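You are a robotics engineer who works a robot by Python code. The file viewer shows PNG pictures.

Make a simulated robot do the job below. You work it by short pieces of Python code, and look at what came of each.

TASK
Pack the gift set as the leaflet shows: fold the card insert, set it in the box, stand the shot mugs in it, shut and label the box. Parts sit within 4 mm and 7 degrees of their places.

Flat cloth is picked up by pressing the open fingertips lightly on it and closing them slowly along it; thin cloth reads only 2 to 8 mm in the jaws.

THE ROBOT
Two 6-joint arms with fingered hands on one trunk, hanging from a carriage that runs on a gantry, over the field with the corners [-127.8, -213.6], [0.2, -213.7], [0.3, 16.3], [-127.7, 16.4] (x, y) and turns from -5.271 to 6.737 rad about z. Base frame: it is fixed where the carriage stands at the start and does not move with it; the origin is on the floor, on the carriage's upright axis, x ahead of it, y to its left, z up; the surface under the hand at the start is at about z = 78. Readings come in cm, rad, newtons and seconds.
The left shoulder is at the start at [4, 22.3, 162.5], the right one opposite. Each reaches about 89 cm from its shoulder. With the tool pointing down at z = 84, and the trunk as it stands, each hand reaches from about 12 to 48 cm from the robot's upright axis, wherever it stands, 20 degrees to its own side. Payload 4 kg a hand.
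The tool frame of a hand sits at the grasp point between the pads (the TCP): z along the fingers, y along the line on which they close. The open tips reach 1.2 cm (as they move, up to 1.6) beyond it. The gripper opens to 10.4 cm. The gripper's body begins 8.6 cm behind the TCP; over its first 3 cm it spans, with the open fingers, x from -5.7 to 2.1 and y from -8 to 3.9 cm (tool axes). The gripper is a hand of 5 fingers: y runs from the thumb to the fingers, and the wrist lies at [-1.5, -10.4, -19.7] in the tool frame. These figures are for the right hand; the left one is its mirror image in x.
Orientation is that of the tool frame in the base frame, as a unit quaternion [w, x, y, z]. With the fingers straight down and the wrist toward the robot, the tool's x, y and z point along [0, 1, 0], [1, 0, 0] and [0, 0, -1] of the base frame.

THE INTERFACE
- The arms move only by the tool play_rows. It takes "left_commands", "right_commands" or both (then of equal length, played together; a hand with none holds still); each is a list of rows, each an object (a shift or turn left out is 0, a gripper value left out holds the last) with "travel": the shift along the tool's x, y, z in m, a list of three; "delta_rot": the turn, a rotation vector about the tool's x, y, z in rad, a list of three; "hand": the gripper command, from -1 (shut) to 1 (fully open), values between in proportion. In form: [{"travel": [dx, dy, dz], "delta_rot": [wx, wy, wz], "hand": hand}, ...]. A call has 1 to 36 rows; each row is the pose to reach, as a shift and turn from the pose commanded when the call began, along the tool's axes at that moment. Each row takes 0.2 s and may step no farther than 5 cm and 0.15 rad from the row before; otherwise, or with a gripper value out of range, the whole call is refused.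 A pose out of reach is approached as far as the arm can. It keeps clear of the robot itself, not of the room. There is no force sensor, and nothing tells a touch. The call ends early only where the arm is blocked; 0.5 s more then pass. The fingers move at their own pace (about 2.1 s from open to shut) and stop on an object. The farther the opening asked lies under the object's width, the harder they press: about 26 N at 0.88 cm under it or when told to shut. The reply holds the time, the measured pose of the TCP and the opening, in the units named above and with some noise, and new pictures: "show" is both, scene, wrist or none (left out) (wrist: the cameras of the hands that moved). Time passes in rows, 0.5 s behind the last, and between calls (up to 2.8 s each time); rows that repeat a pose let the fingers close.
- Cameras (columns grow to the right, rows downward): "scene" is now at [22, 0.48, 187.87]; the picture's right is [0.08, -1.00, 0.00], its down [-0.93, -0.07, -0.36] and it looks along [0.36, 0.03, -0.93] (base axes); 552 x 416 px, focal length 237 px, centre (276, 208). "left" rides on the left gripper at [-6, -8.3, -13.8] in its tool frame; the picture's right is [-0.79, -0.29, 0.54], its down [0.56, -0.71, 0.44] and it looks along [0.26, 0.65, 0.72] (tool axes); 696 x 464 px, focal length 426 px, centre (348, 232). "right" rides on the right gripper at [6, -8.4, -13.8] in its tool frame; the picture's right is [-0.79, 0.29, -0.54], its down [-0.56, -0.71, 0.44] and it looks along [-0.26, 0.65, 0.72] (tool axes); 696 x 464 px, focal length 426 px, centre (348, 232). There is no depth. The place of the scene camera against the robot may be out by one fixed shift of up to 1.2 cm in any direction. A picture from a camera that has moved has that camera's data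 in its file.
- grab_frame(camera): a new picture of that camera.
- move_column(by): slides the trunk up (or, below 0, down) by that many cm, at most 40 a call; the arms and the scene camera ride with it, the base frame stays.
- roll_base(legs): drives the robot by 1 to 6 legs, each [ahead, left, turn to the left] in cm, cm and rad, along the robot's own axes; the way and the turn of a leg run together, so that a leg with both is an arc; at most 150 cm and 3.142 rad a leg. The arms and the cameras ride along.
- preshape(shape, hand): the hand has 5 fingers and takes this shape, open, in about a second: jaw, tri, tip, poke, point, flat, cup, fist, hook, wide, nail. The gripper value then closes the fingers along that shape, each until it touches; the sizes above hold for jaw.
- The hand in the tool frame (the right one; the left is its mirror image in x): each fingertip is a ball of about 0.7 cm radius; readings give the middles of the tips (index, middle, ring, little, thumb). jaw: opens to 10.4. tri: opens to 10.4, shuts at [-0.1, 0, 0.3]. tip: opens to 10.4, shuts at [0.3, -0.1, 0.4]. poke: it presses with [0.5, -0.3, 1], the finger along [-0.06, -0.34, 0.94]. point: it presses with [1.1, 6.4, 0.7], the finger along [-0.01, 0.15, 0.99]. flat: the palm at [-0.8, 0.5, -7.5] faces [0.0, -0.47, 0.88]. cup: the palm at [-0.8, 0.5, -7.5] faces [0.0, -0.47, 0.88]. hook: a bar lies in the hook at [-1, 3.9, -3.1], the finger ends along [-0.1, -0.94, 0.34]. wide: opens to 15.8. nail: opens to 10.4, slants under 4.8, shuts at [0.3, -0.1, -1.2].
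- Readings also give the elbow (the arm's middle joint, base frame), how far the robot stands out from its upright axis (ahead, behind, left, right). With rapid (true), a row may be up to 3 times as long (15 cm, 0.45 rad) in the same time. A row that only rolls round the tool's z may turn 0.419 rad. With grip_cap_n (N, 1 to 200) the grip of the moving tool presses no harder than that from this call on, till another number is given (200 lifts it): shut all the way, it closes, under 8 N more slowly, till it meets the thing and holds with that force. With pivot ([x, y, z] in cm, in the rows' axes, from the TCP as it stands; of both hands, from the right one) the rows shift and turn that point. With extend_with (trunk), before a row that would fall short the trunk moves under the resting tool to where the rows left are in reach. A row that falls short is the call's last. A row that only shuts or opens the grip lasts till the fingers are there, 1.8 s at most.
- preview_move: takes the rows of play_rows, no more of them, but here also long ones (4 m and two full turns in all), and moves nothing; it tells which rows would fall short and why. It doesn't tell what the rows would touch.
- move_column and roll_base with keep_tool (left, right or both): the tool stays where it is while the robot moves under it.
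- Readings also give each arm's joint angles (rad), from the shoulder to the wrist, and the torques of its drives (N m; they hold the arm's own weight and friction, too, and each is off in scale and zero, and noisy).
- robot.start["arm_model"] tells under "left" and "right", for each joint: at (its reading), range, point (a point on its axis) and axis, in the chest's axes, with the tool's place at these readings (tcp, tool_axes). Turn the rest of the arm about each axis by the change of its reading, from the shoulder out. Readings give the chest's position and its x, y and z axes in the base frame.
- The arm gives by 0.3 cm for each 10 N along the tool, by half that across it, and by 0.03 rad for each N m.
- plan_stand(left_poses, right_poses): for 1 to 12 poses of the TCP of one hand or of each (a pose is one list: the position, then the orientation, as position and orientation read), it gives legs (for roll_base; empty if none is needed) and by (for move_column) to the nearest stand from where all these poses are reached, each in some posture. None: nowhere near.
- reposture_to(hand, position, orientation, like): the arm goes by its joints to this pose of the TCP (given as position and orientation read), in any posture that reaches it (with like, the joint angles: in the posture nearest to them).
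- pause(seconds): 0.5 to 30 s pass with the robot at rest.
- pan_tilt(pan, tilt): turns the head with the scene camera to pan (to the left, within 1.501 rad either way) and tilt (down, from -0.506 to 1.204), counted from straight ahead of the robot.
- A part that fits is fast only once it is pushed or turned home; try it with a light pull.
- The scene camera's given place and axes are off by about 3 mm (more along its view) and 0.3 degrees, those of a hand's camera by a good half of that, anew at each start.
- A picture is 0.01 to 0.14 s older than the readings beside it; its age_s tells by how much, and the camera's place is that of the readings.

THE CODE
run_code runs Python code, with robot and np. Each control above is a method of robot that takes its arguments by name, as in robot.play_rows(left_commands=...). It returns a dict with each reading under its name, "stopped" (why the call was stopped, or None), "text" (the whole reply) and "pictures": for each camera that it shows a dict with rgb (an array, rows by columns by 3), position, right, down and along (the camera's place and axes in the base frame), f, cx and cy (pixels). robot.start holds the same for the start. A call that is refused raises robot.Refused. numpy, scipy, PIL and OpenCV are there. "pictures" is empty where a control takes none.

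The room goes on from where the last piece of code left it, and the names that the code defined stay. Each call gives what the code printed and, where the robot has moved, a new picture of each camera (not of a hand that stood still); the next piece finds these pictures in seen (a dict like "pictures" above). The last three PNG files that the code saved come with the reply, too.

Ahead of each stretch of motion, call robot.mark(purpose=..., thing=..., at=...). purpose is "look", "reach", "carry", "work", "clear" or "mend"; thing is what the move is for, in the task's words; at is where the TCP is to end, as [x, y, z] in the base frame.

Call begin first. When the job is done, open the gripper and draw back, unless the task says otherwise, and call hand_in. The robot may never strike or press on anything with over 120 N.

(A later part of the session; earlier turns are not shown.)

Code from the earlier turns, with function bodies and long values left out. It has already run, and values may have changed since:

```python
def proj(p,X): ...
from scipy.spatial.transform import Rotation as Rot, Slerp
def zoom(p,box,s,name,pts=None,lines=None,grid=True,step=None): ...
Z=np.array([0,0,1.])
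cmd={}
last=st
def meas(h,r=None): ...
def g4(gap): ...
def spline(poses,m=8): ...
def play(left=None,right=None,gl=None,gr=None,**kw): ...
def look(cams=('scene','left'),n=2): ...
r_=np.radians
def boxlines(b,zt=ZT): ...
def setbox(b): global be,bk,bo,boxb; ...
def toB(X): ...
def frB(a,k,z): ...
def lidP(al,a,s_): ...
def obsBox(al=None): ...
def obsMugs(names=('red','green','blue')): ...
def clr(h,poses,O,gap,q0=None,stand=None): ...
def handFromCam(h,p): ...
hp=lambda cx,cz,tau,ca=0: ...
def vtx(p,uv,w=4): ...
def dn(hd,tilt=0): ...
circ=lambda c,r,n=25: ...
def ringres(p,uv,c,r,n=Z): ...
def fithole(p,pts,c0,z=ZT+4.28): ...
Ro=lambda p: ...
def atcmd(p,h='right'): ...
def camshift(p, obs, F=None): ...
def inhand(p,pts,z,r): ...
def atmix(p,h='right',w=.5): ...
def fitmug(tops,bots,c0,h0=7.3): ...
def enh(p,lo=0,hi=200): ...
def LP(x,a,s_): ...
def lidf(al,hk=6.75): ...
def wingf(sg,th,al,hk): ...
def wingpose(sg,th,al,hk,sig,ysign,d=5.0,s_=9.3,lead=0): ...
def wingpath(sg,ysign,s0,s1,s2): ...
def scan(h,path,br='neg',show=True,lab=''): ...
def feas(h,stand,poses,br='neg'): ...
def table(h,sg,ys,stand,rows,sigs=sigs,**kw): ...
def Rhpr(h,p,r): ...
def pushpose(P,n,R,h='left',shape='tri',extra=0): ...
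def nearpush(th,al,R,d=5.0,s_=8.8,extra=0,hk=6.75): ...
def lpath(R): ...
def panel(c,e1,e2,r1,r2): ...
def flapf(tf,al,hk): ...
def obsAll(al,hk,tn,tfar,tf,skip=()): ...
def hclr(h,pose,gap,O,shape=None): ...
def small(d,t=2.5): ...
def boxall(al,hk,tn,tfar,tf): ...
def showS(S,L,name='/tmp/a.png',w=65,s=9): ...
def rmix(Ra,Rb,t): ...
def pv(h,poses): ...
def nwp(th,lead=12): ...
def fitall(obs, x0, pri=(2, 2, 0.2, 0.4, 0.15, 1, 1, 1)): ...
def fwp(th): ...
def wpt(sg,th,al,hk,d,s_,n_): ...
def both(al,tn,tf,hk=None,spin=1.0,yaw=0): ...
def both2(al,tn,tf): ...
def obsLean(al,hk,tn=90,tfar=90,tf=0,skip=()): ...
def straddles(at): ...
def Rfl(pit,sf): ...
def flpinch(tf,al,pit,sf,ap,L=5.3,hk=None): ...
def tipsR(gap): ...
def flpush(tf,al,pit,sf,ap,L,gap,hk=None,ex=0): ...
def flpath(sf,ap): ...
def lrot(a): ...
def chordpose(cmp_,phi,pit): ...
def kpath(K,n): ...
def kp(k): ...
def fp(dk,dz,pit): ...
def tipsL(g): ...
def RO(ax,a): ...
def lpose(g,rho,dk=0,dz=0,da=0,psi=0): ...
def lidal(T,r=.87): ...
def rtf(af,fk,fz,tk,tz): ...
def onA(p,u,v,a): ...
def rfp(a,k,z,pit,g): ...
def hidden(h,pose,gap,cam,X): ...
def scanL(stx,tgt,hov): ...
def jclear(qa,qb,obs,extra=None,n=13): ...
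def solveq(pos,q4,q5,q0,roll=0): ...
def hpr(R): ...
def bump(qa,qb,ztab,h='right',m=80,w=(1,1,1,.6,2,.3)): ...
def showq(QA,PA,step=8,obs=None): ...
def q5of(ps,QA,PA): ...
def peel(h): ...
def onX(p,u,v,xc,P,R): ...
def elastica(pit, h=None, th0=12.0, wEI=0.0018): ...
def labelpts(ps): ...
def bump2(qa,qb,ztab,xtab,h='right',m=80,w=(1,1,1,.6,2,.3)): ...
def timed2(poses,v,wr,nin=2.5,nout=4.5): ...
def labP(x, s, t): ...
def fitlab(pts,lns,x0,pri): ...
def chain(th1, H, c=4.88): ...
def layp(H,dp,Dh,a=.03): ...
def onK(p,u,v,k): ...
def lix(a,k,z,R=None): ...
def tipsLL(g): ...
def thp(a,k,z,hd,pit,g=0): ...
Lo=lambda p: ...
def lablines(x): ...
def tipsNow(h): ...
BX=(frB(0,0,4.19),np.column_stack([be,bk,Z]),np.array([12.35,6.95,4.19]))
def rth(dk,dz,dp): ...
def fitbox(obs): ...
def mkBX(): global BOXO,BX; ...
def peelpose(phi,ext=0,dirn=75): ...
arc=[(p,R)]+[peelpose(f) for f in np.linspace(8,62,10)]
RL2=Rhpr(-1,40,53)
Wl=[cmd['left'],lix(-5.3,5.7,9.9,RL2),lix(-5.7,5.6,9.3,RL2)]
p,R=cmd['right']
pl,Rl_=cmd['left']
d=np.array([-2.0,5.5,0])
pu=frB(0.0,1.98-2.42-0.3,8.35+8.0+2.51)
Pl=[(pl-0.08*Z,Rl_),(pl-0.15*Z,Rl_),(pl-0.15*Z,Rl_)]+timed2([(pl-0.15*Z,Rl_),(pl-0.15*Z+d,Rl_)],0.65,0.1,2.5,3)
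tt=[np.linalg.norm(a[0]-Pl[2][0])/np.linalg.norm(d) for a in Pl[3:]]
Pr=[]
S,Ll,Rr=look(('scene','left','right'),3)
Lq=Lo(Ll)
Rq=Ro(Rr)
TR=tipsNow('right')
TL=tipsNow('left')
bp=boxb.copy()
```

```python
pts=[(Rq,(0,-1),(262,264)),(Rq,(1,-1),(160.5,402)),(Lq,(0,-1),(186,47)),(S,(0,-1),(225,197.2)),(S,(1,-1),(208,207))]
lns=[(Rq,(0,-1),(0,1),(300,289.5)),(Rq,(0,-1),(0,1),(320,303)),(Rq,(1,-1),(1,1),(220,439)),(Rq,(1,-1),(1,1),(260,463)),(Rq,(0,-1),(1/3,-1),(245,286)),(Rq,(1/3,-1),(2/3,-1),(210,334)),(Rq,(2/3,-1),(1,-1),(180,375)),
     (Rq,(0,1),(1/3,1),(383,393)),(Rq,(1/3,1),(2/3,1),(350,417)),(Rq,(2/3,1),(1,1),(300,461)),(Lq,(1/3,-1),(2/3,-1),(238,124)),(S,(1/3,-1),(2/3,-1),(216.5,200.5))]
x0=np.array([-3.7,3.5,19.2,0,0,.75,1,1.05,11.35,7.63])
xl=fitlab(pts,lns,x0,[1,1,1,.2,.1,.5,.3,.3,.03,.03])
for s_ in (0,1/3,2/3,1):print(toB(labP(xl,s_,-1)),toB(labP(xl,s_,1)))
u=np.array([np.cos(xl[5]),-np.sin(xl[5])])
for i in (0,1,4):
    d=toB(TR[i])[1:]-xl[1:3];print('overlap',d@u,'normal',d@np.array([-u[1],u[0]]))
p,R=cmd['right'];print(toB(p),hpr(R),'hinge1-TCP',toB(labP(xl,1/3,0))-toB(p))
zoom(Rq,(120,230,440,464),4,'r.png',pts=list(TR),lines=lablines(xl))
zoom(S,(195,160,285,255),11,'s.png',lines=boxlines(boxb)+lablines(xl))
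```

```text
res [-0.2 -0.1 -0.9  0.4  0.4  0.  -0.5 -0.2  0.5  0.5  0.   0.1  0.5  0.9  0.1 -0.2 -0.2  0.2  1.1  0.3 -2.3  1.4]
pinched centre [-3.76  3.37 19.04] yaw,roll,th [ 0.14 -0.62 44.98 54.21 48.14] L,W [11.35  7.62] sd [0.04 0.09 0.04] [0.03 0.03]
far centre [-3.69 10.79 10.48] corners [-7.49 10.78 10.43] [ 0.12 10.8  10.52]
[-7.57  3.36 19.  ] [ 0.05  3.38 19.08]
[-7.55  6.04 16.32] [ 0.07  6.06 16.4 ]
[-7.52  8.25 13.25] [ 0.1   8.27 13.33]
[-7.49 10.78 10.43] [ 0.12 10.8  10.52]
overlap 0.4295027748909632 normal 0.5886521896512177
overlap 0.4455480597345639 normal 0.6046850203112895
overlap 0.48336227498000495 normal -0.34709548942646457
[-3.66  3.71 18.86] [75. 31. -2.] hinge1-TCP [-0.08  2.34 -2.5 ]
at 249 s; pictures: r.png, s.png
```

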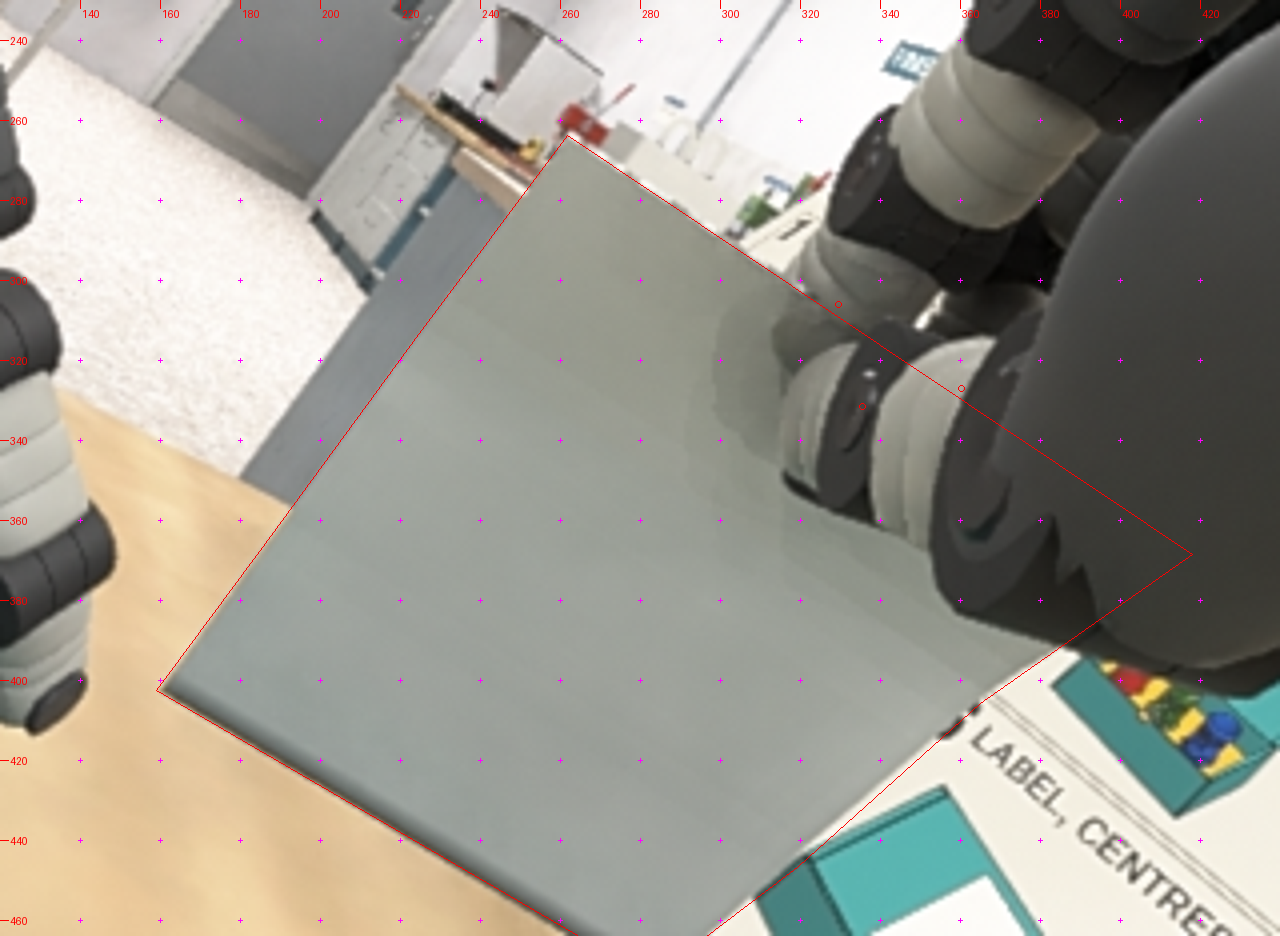

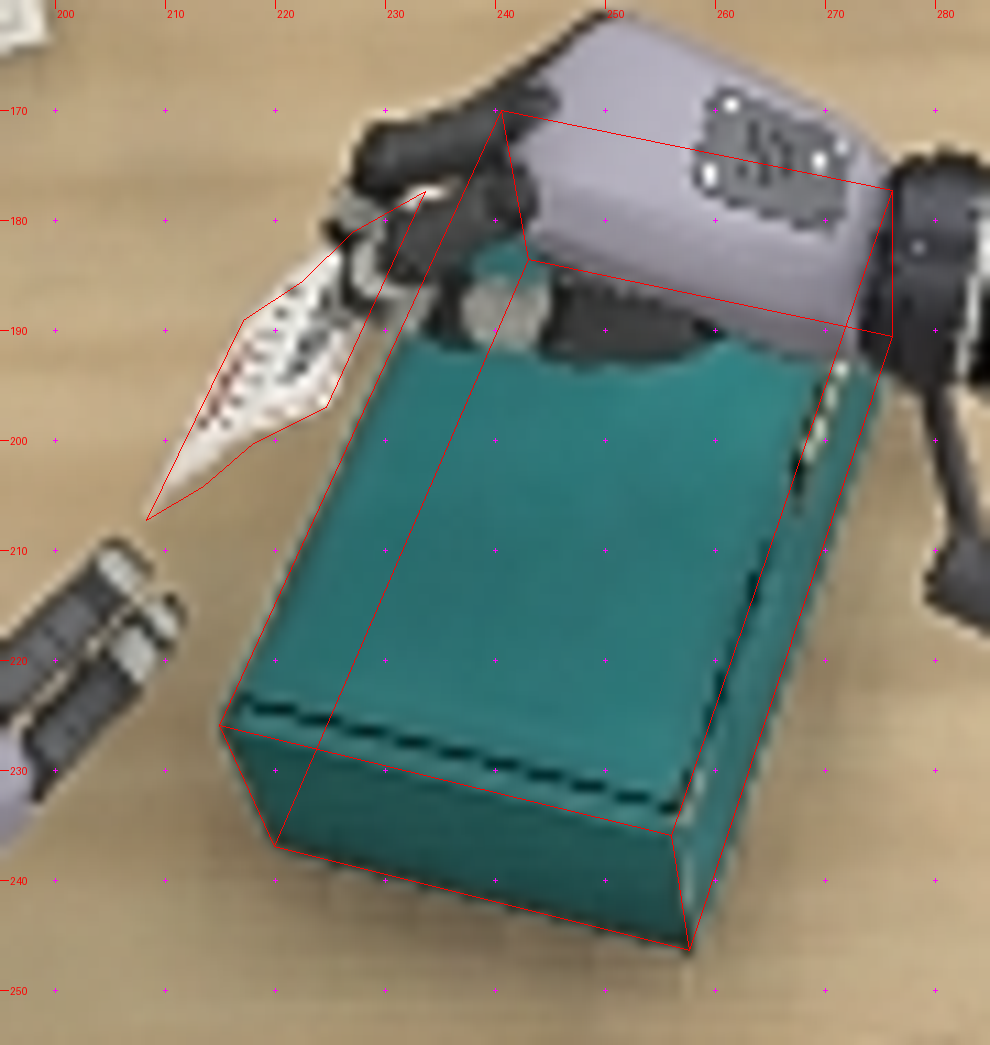

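```python
p,R=cmd['right'];off=np.array([0.07,-2.34,2.5])
def hp(k,H,a=0):return (frB(*(np.array([a,k,8.35+H])+off)),R)
W=[(p,R),hp(1.6,7.1,-0.4),hp(1.0,6.0),hp(0.15,5),hp(-0.6,4),hp(-1.15,2.8)]
Pr=timed2(spline(W),0.9,0.1,2.5,4)
pl,Rl_=cmd['left']
Wl=[(pl,Rl_),lix(-8.6,8.9,9.9,RL2),lix(-5.5,5.0,10.1,RL2)]
Pl=timed2(spline(Wl),0.7,0.1,2.5,4)
print(len(Pl),len(Pr));n=max(len(Pl),len(Pr));Pl+=[Pl[-1]]*(n-len(Pl));Pr+=[Pr[-1]]*(n-len(Pr))
ok=pv('left',Pl+[lix(-2.4,4.7,10.0,RL2),lix(-2.4,4.7,8.5,RL2)]);ok2=pv('right',Pr)
print([hclr('left',ps,9.6,{'b':BX})['b'] for ps in Pl+[lix(-2.4,4.7,8.5,RL2)]])
print([round(toB(b[0])[0]-3.9-toB(a[0]+a[1]@np.array([1,5.6,.4]))[0]-.7,1) for a,b in zip(Pl,Pr)])
```

```text
14 16
preview left 18 every row is in reach
preview right 16 every row is in reach
[2.1, 2.0, 2.0, 1.8, 1.5, 1.2, 1.0, 0.9, 1.0, 1.0, 1.0, 1.0, 1.0, 1.0, 1.0, 1.0, -0.6]
[np.float64(0.5), np.float64(0.8), np.float64(1.1), np.float64(1.3), np.float64(1.4), np.float64(1.5), np.float64(1.6), np.float64(1.7), np.float64(1.5), np.float64(1.2), np.float64(0.8), np.float64(0.5), np.float64(0.4), np.float64(0.3), np.float64(0.3), np.float64(0.3)]
at 249 s; pictures: scene
```

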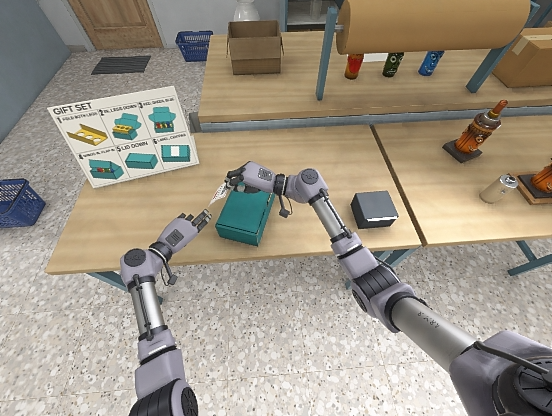

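```python
Wl=[(pl,Rl_),lix(-8.6,8.9,9.9,RL2),lix(-5.8,5.0,10.1,RL2)]
Pl=timed2(spline(Wl),0.6,0.1,2.5,4);n=max(len(Pl),len(Pr));Pl+=[Pl[-1]]*(n-len(Pl));Pr+=[Pr[-1]]*(n-len(Pr))
robot.mark(purpose='carry',thing='label',at=list(map(float,Pr[-1][0])))
play(left=Pl,right=Pr)
S,Ll,Rr=look(('scene','left','right'),4);Lq=Lo(Ll);Rq=Ro(Rr)
TR=tipsNow('right');TL=tipsNow('left');print(np.array([toB(x) for x in TR]),toB(TL[0]),toB(meas('right')[0]),toB(cmd['right'][0]))
xp=xl.copy();xp[:3]+=toB(cmd['right'][0])-toB(p);xp[6:8]=r_(chain(xl[5],2.8)[1])
zoom(Rq,(0,180,460,464),3,'r.png',lines=boxlines(boxb)+lablines(xp))
zoom(Lq,(280,0,460,280),4,'l.png',lines=boxlines(boxb)+lablines(xp))
zoom(S,(205,162,285,252),12,'s.png',lines=boxlines(boxb)+lablines(xp))
```

```text
[[-0.51 -3.16 13.85]
 [ 1.04 -3.04 14.05]
 [ 3.24 -9.05 16.95]
 [ 4.93 -9.63 17.05]
 [ 0.1  -3.69 13.25]] [-6.04  5.08 10.05] [ 0.01 -3.73 13.82] [ 0.07 -3.49 13.65]
at 252 s; pictures: scene, right, left, r.png, l.png, s.png
```

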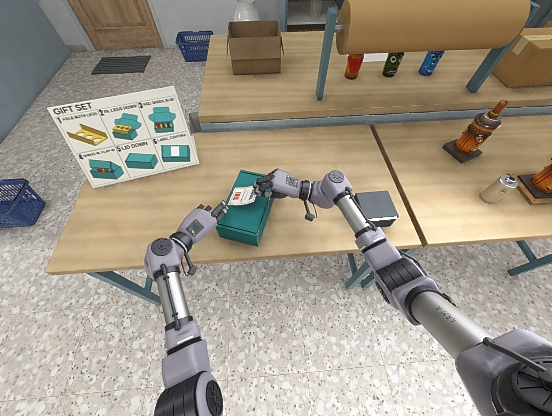

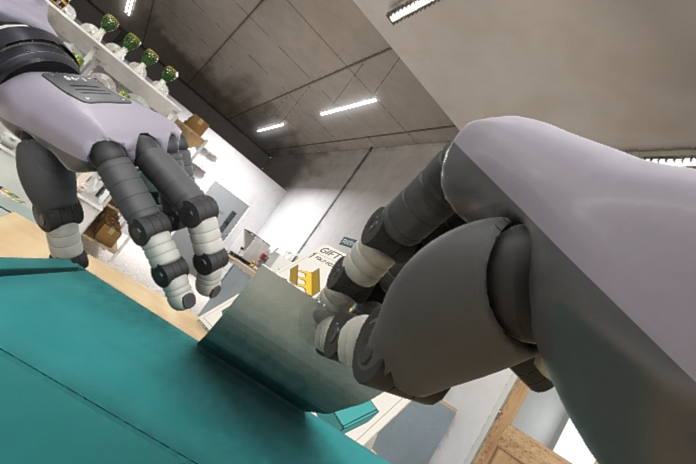

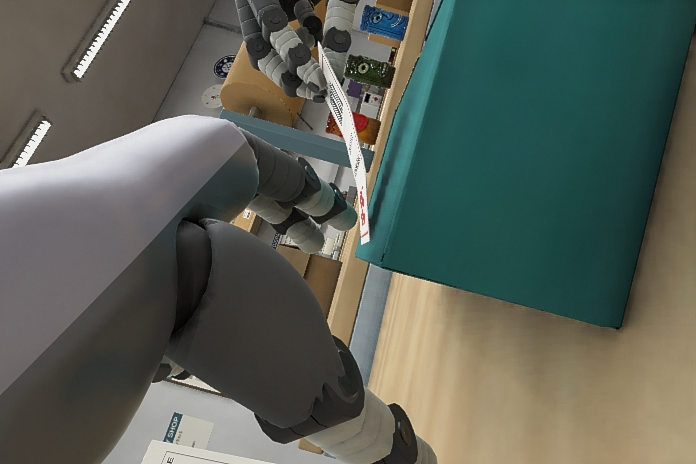

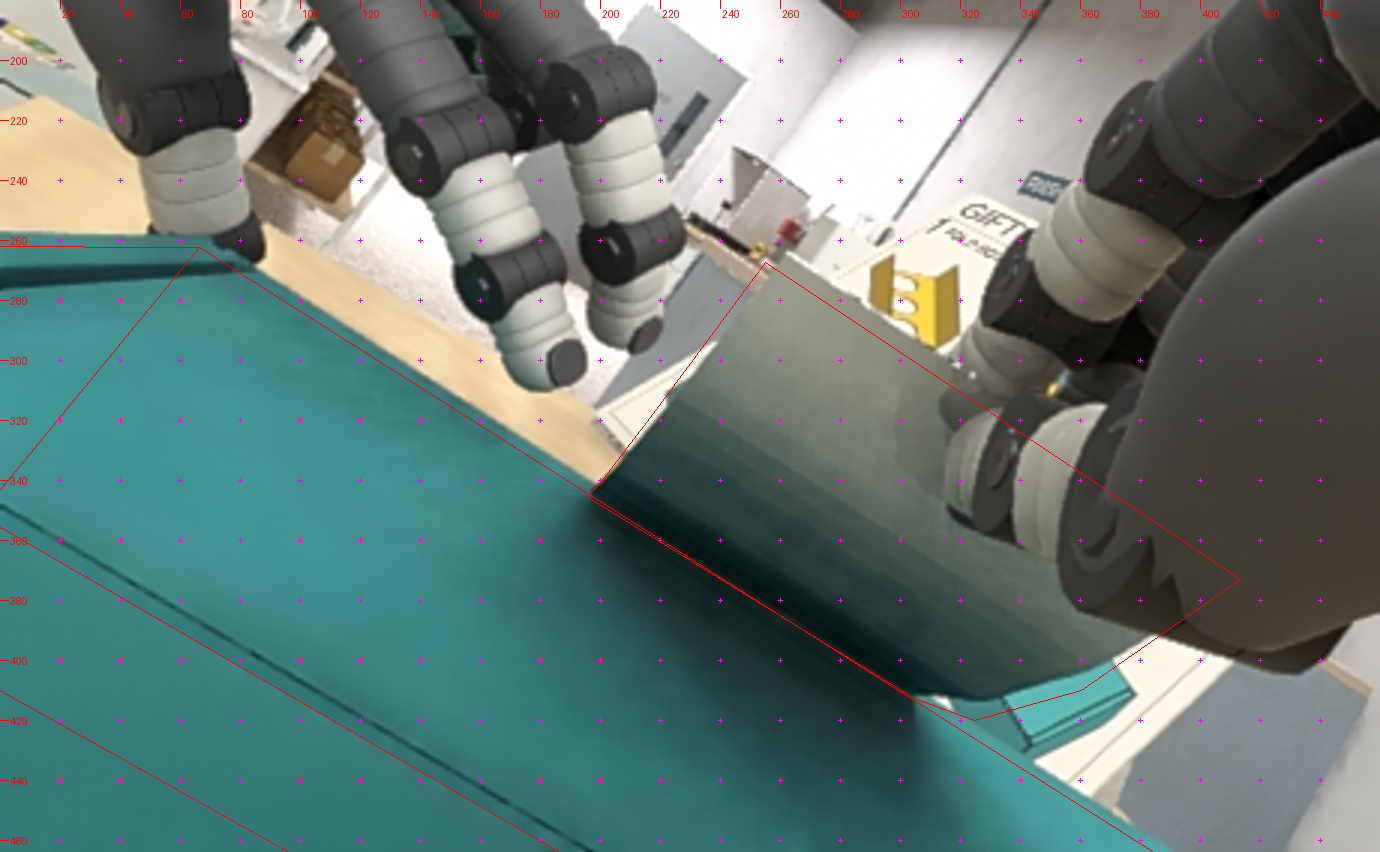

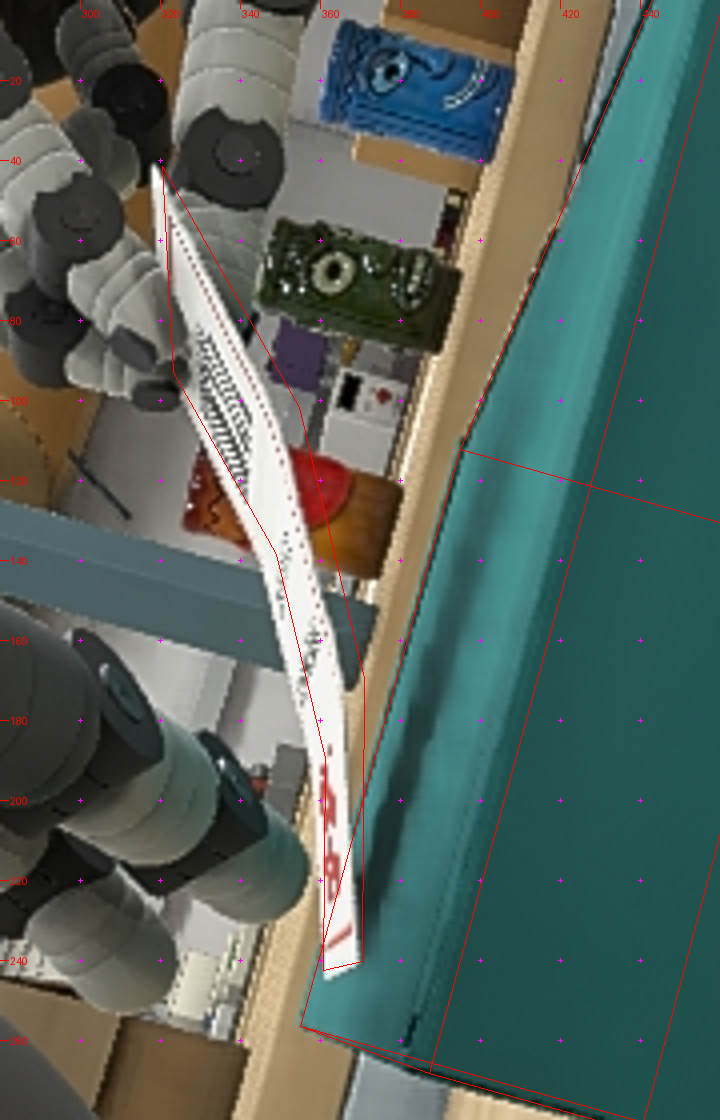

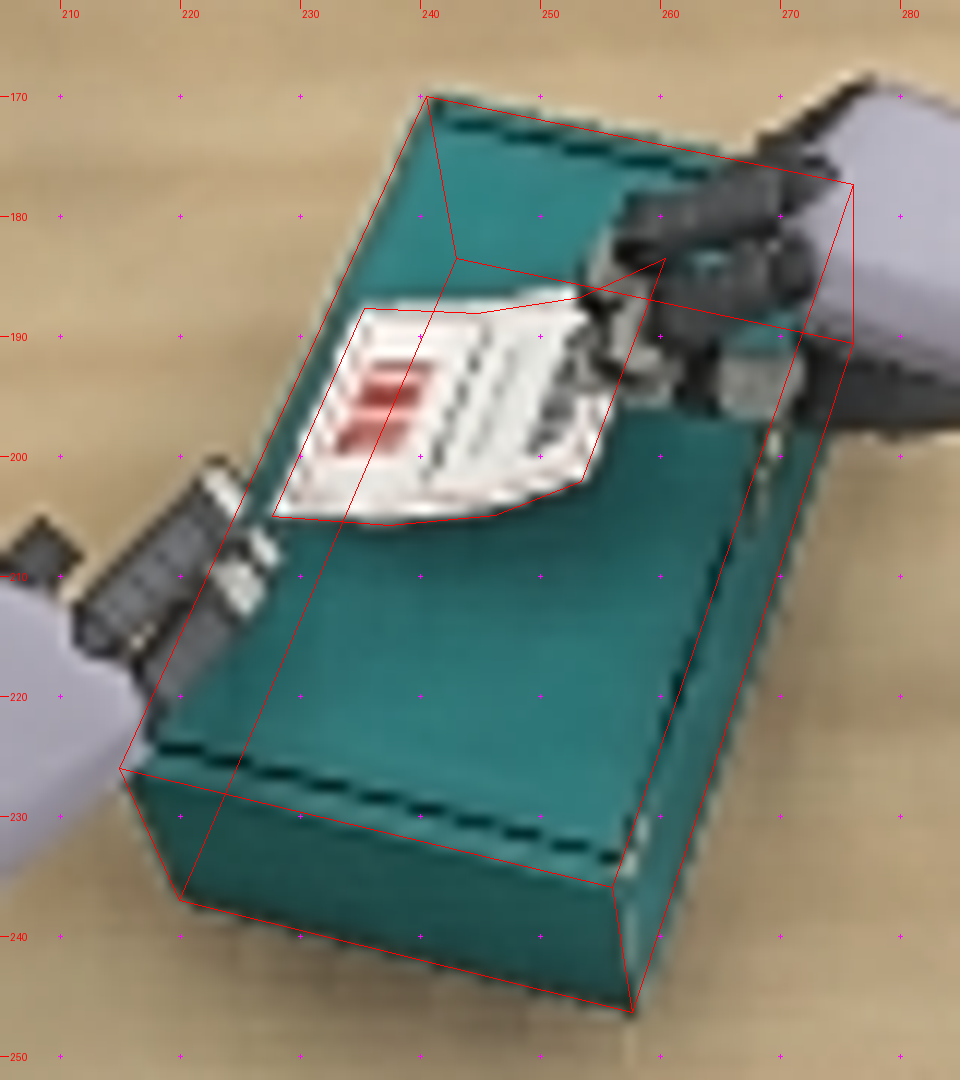

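```python
def edge_prof(p,A,B,n=24,half=5):
    # sub-pixel offset of the strongest edge across the projected segment AB
    from scipy.ndimage import map_coordinates
    a,b=proj(p,A),proj(p,B);t=(b-a)/np.linalg.norm(b-a);nn=np.array([-t[1],t[0]]);s=np.arange(-half,half+.01,.25)
    im=p['rgb'].astype(float)**1.0
    P=a+(b-a)*np.linspace(0,1,n)[:,None];G=P[:,None]+s[None,:,None]*nn
    v=map_coordinates(im[...,0],[G[...,1]-.5,G[...,0]-.5],order=1).mean(0);return s,v,nn
pts=[(Rq,(0,-1),(262,264)),(Rq,(1,-1),(196.5,344.5)),(Rq,(1,1),(303.5,412.5)),(Lq,(0,-1),(318.5,40)),(Lq,(1,-1),(370.3,240.5)),(Lq,(1,1),(361,244.7)),(S,(0,-1),(253.8,201.8)),(S,(1,-1),(227.5,205)),(S,(1,1),(235,187.2))]
lns=[(Rq,(0,-1),(0,1),(300,289.5)),(Rq,(0,-1),(0,1),(320,303)),(Rq,(0,1),(1/3,1),(380,394)),(Rq,(1/3,1),(2/3,1),(345,408.5)),(Rq,(2/3,1),(1,1),(312,412)),
     (Lq,(0,-1),(1/3,-1),(340,80)),(Lq,(1/3,-1),(2/3,-1),(360,140)),(Lq,(2/3,-1),(1,-1),(367.5,200)),(Lq,(1/3,1),(2/3,1),(351,160)),(S,(1/3,1),(2/3,1),(248,186.5)),(S,(1/3,-1),(2/3,-1),(242,205.2))]
xl=fitlab(pts,lns,xp,[1,1,1,.2,.1,.5,.3,.3,.03,.03])
for s_ in (0,1/3,2/3,1):print(toB(labP(xl,s_,-1)),toB(labP(xl,s_,1)))
p,R=cmd['right'];print('hinge1-TCP',toB(labP(xl,1/3,0))-toB(p))
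keep=boxb.copy()
fitbox([(S,(12.35,6.93,8.3),(240.7,169.7)),(S,(-12.35,6.93,0),(220,236.9)),(S,(-12.35,-6.93,0),(258,246.7)),(S,(-12.35,-6.93,8.13),(256.5,236)),
        (S,(12.35,6.93,8.13),(12.35,-6.93,8.13),(265,174.5)),(S,(-12.35,6.93,8.3),(12.35,6.93,8.3),(229,195)),(S,(-12.35,-6.93,0),(12.35,-6.93,0),(270,207)),
        (Lq,(12.35,6.88,8.35),(355,256.5)),(Lq,(-12.3,6.85,0.1),(621,328)),(Lq,(12.35,-6.93,8.13),(395.5,112))])
print(toB(labP(xl,1,0)),toB(labP(xl,1/3,0)))
for a_ in (-3.8,3.8):
    print(a_,[np.round(onK(Rq,*uv,5.8),2) for uv in [(196.5,344.5),(303.5,412.5)]])
print('notch',onK(Rq,300,440,-6.9))
```

```text
res [-0.5  0.1 -1.1  0.1  0.4 -0.6 -1.   0.5  0.  -0.8 -0.5 -0.7 -0.3 -0.6  0.5  0.3  0.2  0.8 -0.5 -0.4  0.2  0.7  0.1 -0.5 -0.5  0.  -0.6  0.7 -0.7]
pinched centre [ 0.07 -3.79 14.05] yaw,roll,th [ 1.12 -0.59 44.7  27.29 19.56] L,W [11.37  7.61] sd [0.05 0.08 0.04] [0.03 0.03]
far centre [-0.06  5.84  8.38] corners [-3.86  5.77  8.34] [3.75 5.91 8.42]
[-3.73 -3.87 14.01] [ 3.88 -3.72 14.09]
[-3.76 -1.17 11.35] [ 3.85 -1.02 11.42]
[-3.81  2.2   9.61] [3.8  2.34 9.69]
[-3.86  5.77  8.34] [3.75 5.91 8.42]
hinge1-TCP [-0.02  2.39 -2.27]
res [-0.4  0.2  0.4  0.4 -0.  -0.6 -0.3 -0.1 -0.8 -0.1 -1.2 -0.9 -0.4 -0.2  0.1 -0.2  0.2]
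box [68.52 29.27] yaw -19.0 from start 6.2
[-0.06  5.84  8.38] [ 0.05 -1.1  11.38]
-3.8 [array([-3.77,  5.8 ,  8.4 ]), array([3.72, 5.8 , 8.38])]
3.8 [array([-3.77,  5.8 ,  8.4 ]), array([3.72, 5.8 , 8.38])]
notch [ 0.2  -6.9  10.28]
at 252 s; pictures: none, as the robot has not moved
```

```python
p,R=cmd['right']
h1=labP(xl,1/3,0)
def layp(k,z,t):
    Q=Rot.from_rotvec([0,0,r_(-0.8)*t]).as_matrix();return frB(0.05-0.04*t,k,z)+Q@(p-h1),Q@R
W=[(p,R),layp(-1.47,10.35,.6),layp(-1.68,9.35,1),layp(-1.80,8.5,1)]
Pr=timed2(spline(W),0.45,0.1,2,3)
pl,Rl_=cmd['left']
Pl=timed2([(pl,Rl_),lix(-2.2,4.5,10.0,RL2)],0.8,0.1,2,2.5)
print(len(Pl),len(Pr));Pl=[(pl,Rl_)]*(len(Pr)-len(Pl))+Pl
robot.mark(purpose='carry',thing='label',at=list(map(float,Pr[-1][0])))
play(left=Pl,right=Pr)
S,Ll,Rr=look(('scene','left','right'),4);Lq=Lo(Ll);Rq=Ro(Rr)
TR=tipsNow('right');TL=tipsNow('left');print(np.array([toB(x) for x in TR]),toB(TL[0]),toB(meas('right')[0]),toB(cmd['right'][0]))
xp=xl.copy();xp[:3]+=toB(cmd['right'][0])-toB(p);xp[6:8]=[r_(2),0];xp[3]-=r_(.8)
zoom(Rq,(0,180,460,464),3,'r.png',lines=boxlines(boxb)+lablines(xp))
zoom(Lq,(320,0,460,280),4,'l.png',lines=boxlines(boxb)+lablines(xp))
zoom(S,(205,162,285,252),12,'s.png',lines=boxlines(boxb)+lablines(xp))
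```

```text
7 10
[[ -0.62  -3.78  11.05]
 [  0.96  -3.77  11.05]
 [  3.05  -9.82  14.05]
 [  4.7  -10.31  14.15]
 [  0.02  -4.41  10.35]] [-2.44  4.58  9.95] [ 0.03 -4.35 10.9 ] [-0.02 -4.15 10.77]
at 255 s; pictures: scene, right, left, r.png, l.png, s.png
```

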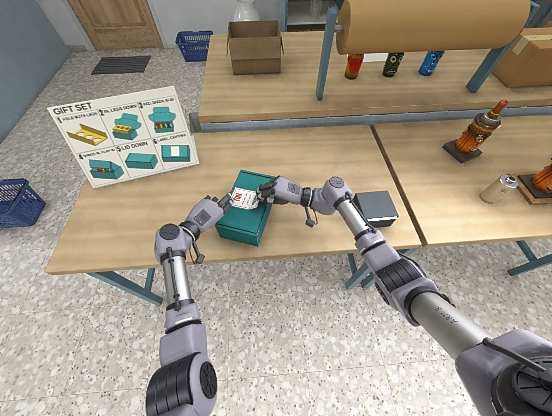

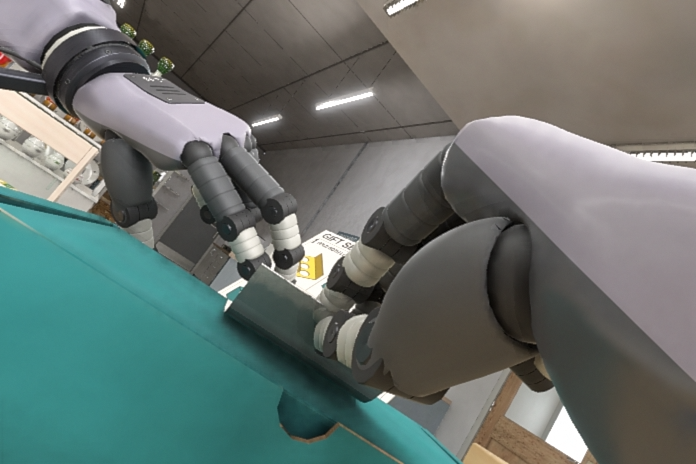

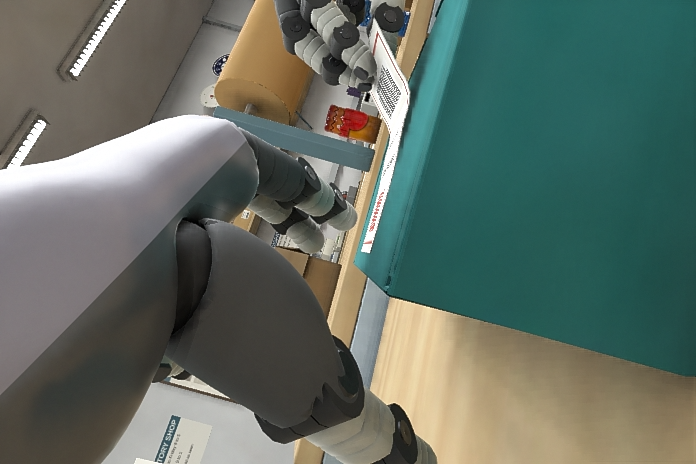

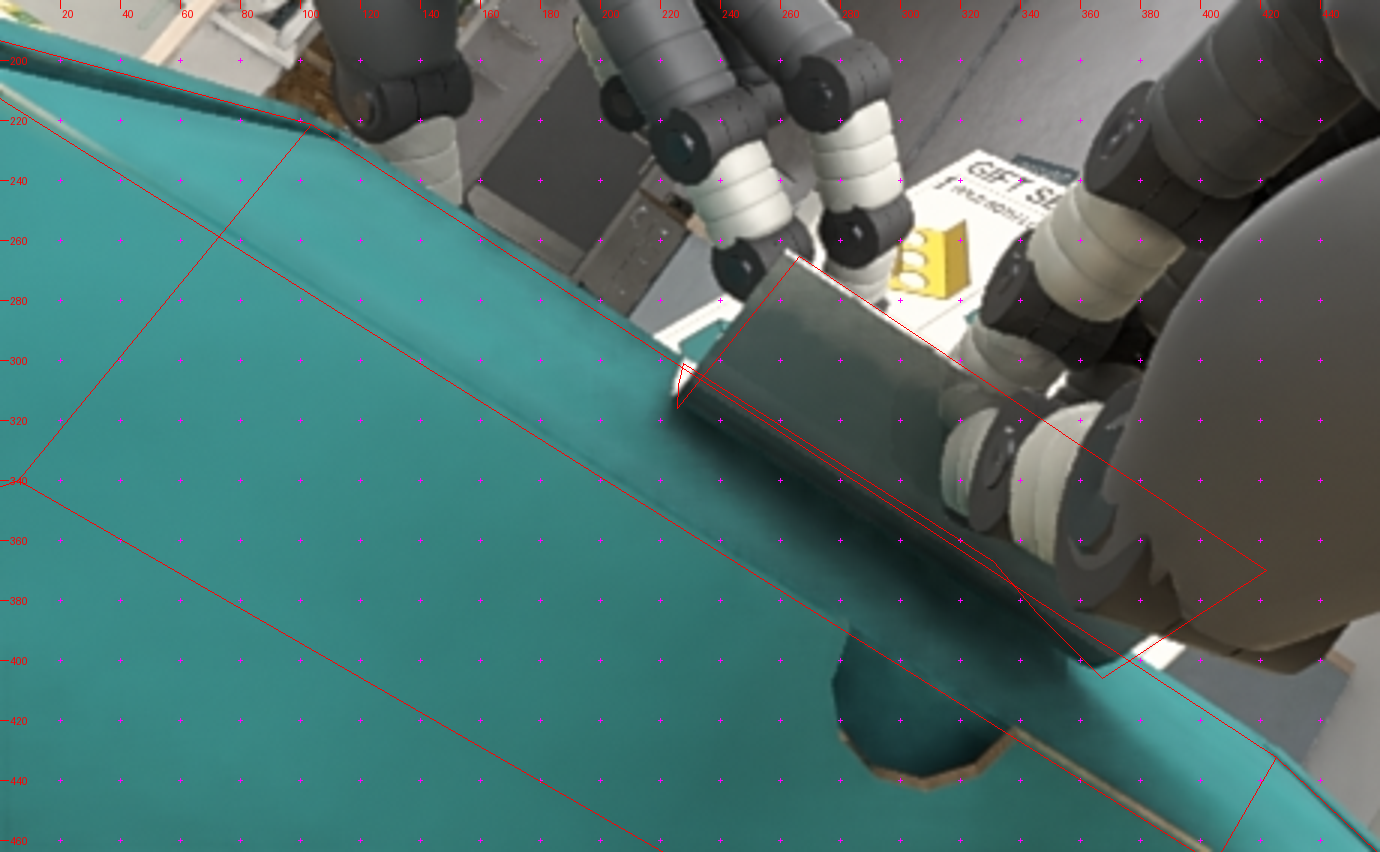

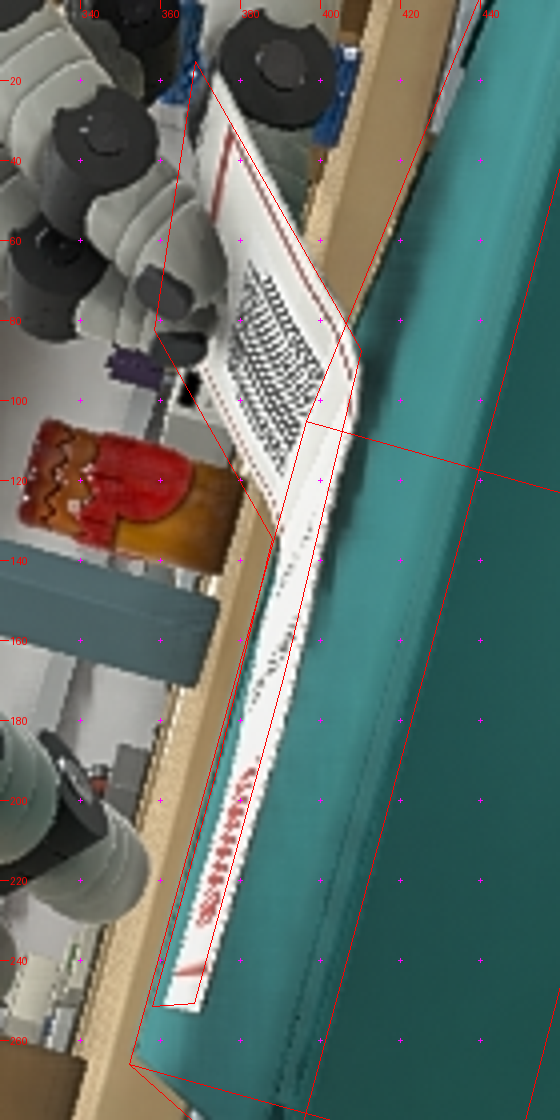

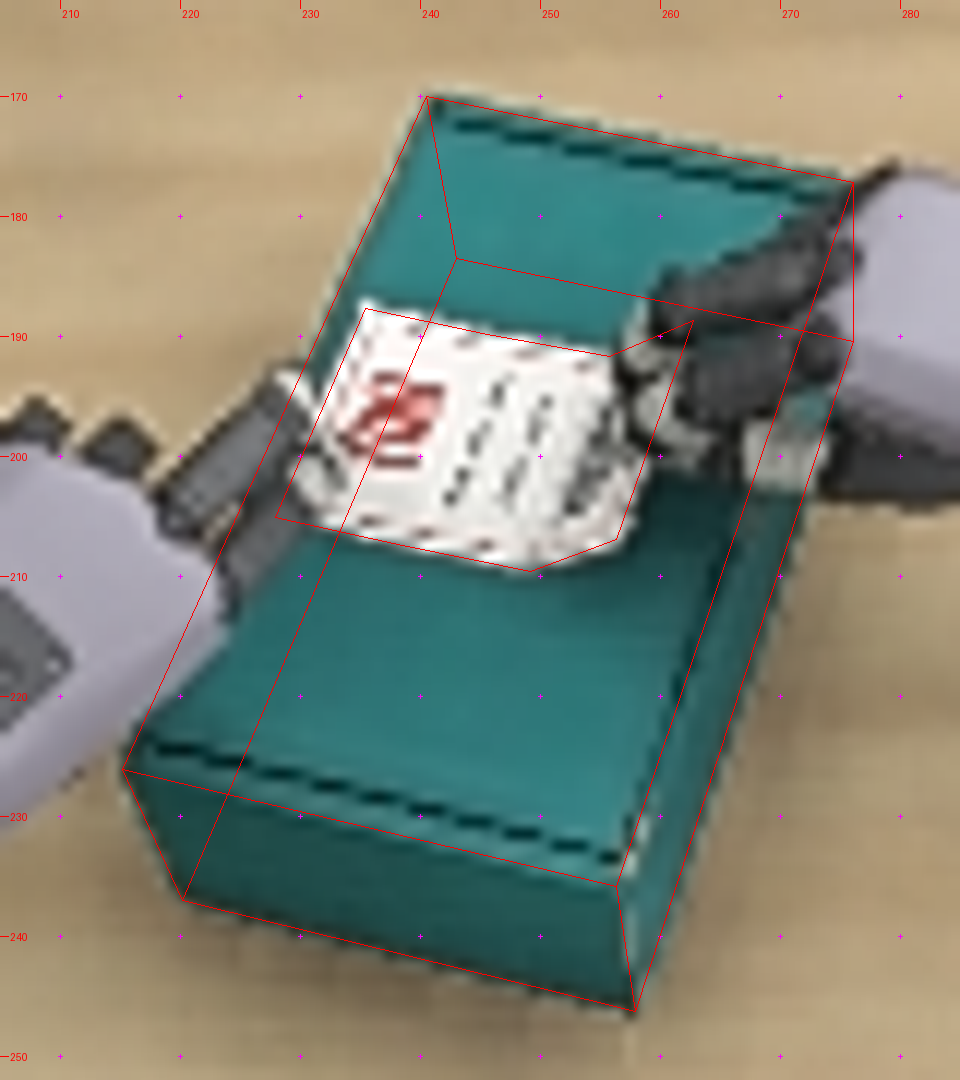

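```python
zoom(Lq,(340,230,420,320),10,'l.png')
print('label far corners',onA(Lq,369.5,253,-3.8),onA(Lq,361,252,3.8))
print('hinge corners',onA(Lq,354.5,266,12.2),onA(Lq,388,294,-12.2))
pts=[(Rq,(0,-1),(261.5,263)),(Rq,(1/3,-1),(224,312.5)),(Rq,(1/3,1),(365,402.5)),(Lq,(0,-1),(374,17)),(Lq,(1,-1),(369.5,253)),(Lq,(1,1),(361,252)),(Lq,(1/3,-1),(410.5,93)),(S,(0,-1),(257,207)),(S,(1,1),(235.2,187))]
lns=[(Rq,(0,-1),(0,1),(300,290)),(S,(1/3,1),(2/3,1),(250,190.2)),(S,(1/3,-1),(2/3,-1),(242,208)),(S,(1,-1),(2/3,-1),(234,206.4))]
xl=fitlab(pts,lns,xp,[1,1,1,.2,.1,.5,.3,.3,.03,.03])
for s_ in (0,1/3,2/3,1):print(toB(labP(xl,s_,-1)),toB(labP(xl,s_,1)))
print('notch ends',onK(Rq,283,388,-6.85),onK(Rq,338,423,-6.85))
```

```text
label far corners [-3.8   5.83  8.27] [3.8  5.77 8.23]
hinge corners [12.2   6.88  7.98] [-12.2    6.82   8.2 ]
res [-0.2  1.  -0.2  0.5 -0.1  0.3 -2.6 -0.3  0.3  0.5 -1.2  0.1 -1.1 -1.2 -2.   0.8  0.4  1.6 -0.2  0.  -0.5  0.7]
pinched centre [-0.17 -4.4  11.09] yaw,roll,th [-0.36 -0.64 42.47 -8.73 12.49] L,W [11.37  7.61] sd [0.05 0.07 0.05] [0.03 0.03]
far centre [-0.07  5.84  8.29] corners [-3.88  5.86  8.25] [3.74 5.81 8.33]
[-3.97 -4.38 11.05] [ 3.64 -4.43 11.13]
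[-3.93 -1.58  8.49] [ 3.69 -1.63  8.58]
[-3.91  2.16  9.07] [3.7  2.11 9.15]
[-3.88  5.86  8.25] [3.74 5.81 8.33]
notch ends [-1.24 -6.85  8.19] [ 0.96 -6.85  8.19]
at 255 s; pictures: l.png
```

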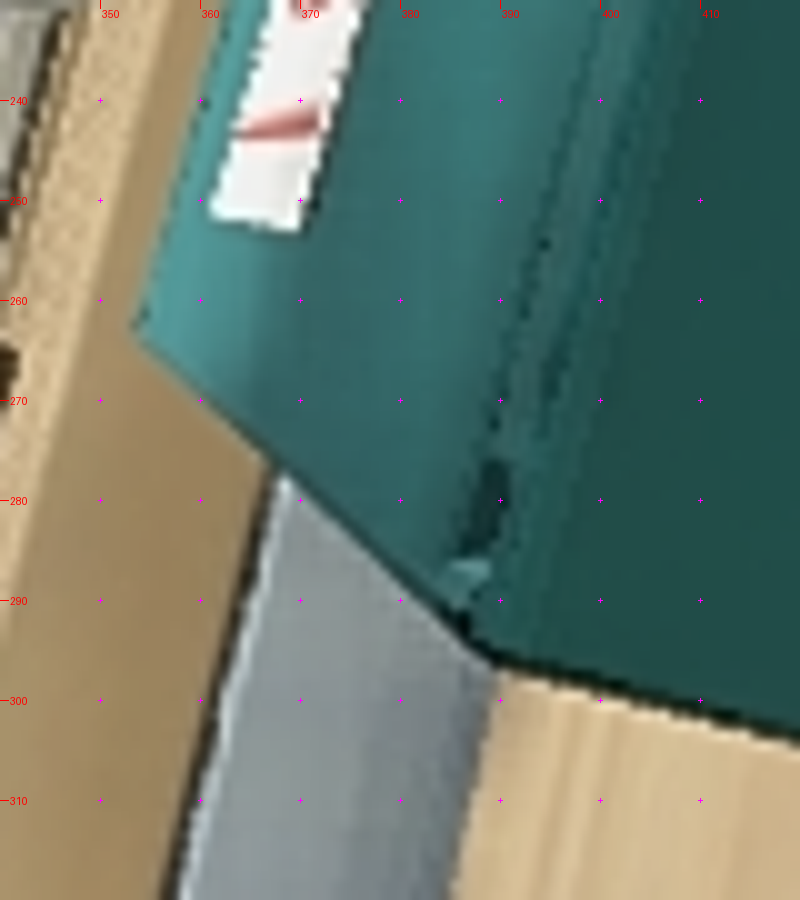

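```python
Pl=[lix(-2.2,4.5,z,RL2) for z in (9.5,9.0,8.65,8.45)]
robot.mark(purpose='work',thing='label',at=list(map(float,Pl[-1][0])))
play(left=Pl)
print(last['left_joint torques'],toB(tipsNow('left')[0]))
p,R=cmd['right']
robot.mark(purpose='clear',thing='label',at=list(map(float,p)))
t0=last['time']
play(right=[(p,R)],gr=g4(1.5))
print(last['time']-t0,last['right_finger_gap'],last['right_fingertips'])
S,Ll,Rr=look(('scene','left','right'),3);Lq=Lo(Ll);Rq=Ro(Rr)
TR=tipsNow('right');TL=tipsNow('left');print(np.array([toB(x) for x in TR]),toB(TL[0]))
zoom(Rq,(0,180,460,464),3,'r.png',lines=boxlines(boxb))
zoom(Lq,(320,0,460,280),4,'l.png',lines=boxlines(boxb))
zoom(S,(205,162,285,252),12,'s.png',lines=boxlines(boxb))
```

```text
[15.22, -5.24, 0.26, 6.02, 0.01, -0.16, -0.08] [-2.25  4.33  8.55]
1.3999999999999773 1.86 [[0.73, 1.48, 0.43], [-1.01, 1.45, 0.46], [-2.6, -0.62, -5.59], [-4.18, -0.99, -6.33], [0.15, -1.94, 0.31]]
[[-0.81 -3.21 11.95]
 [ 0.86 -3.17 11.95]
 [ 2.95 -9.22 13.35]
 [ 4.63 -9.8  13.55]
 [ 0.03 -5.04  9.05]] [-2.44  4.58  8.45]
at 257 s; pictures: scene, right, left, r.png, l.png, s.png
```

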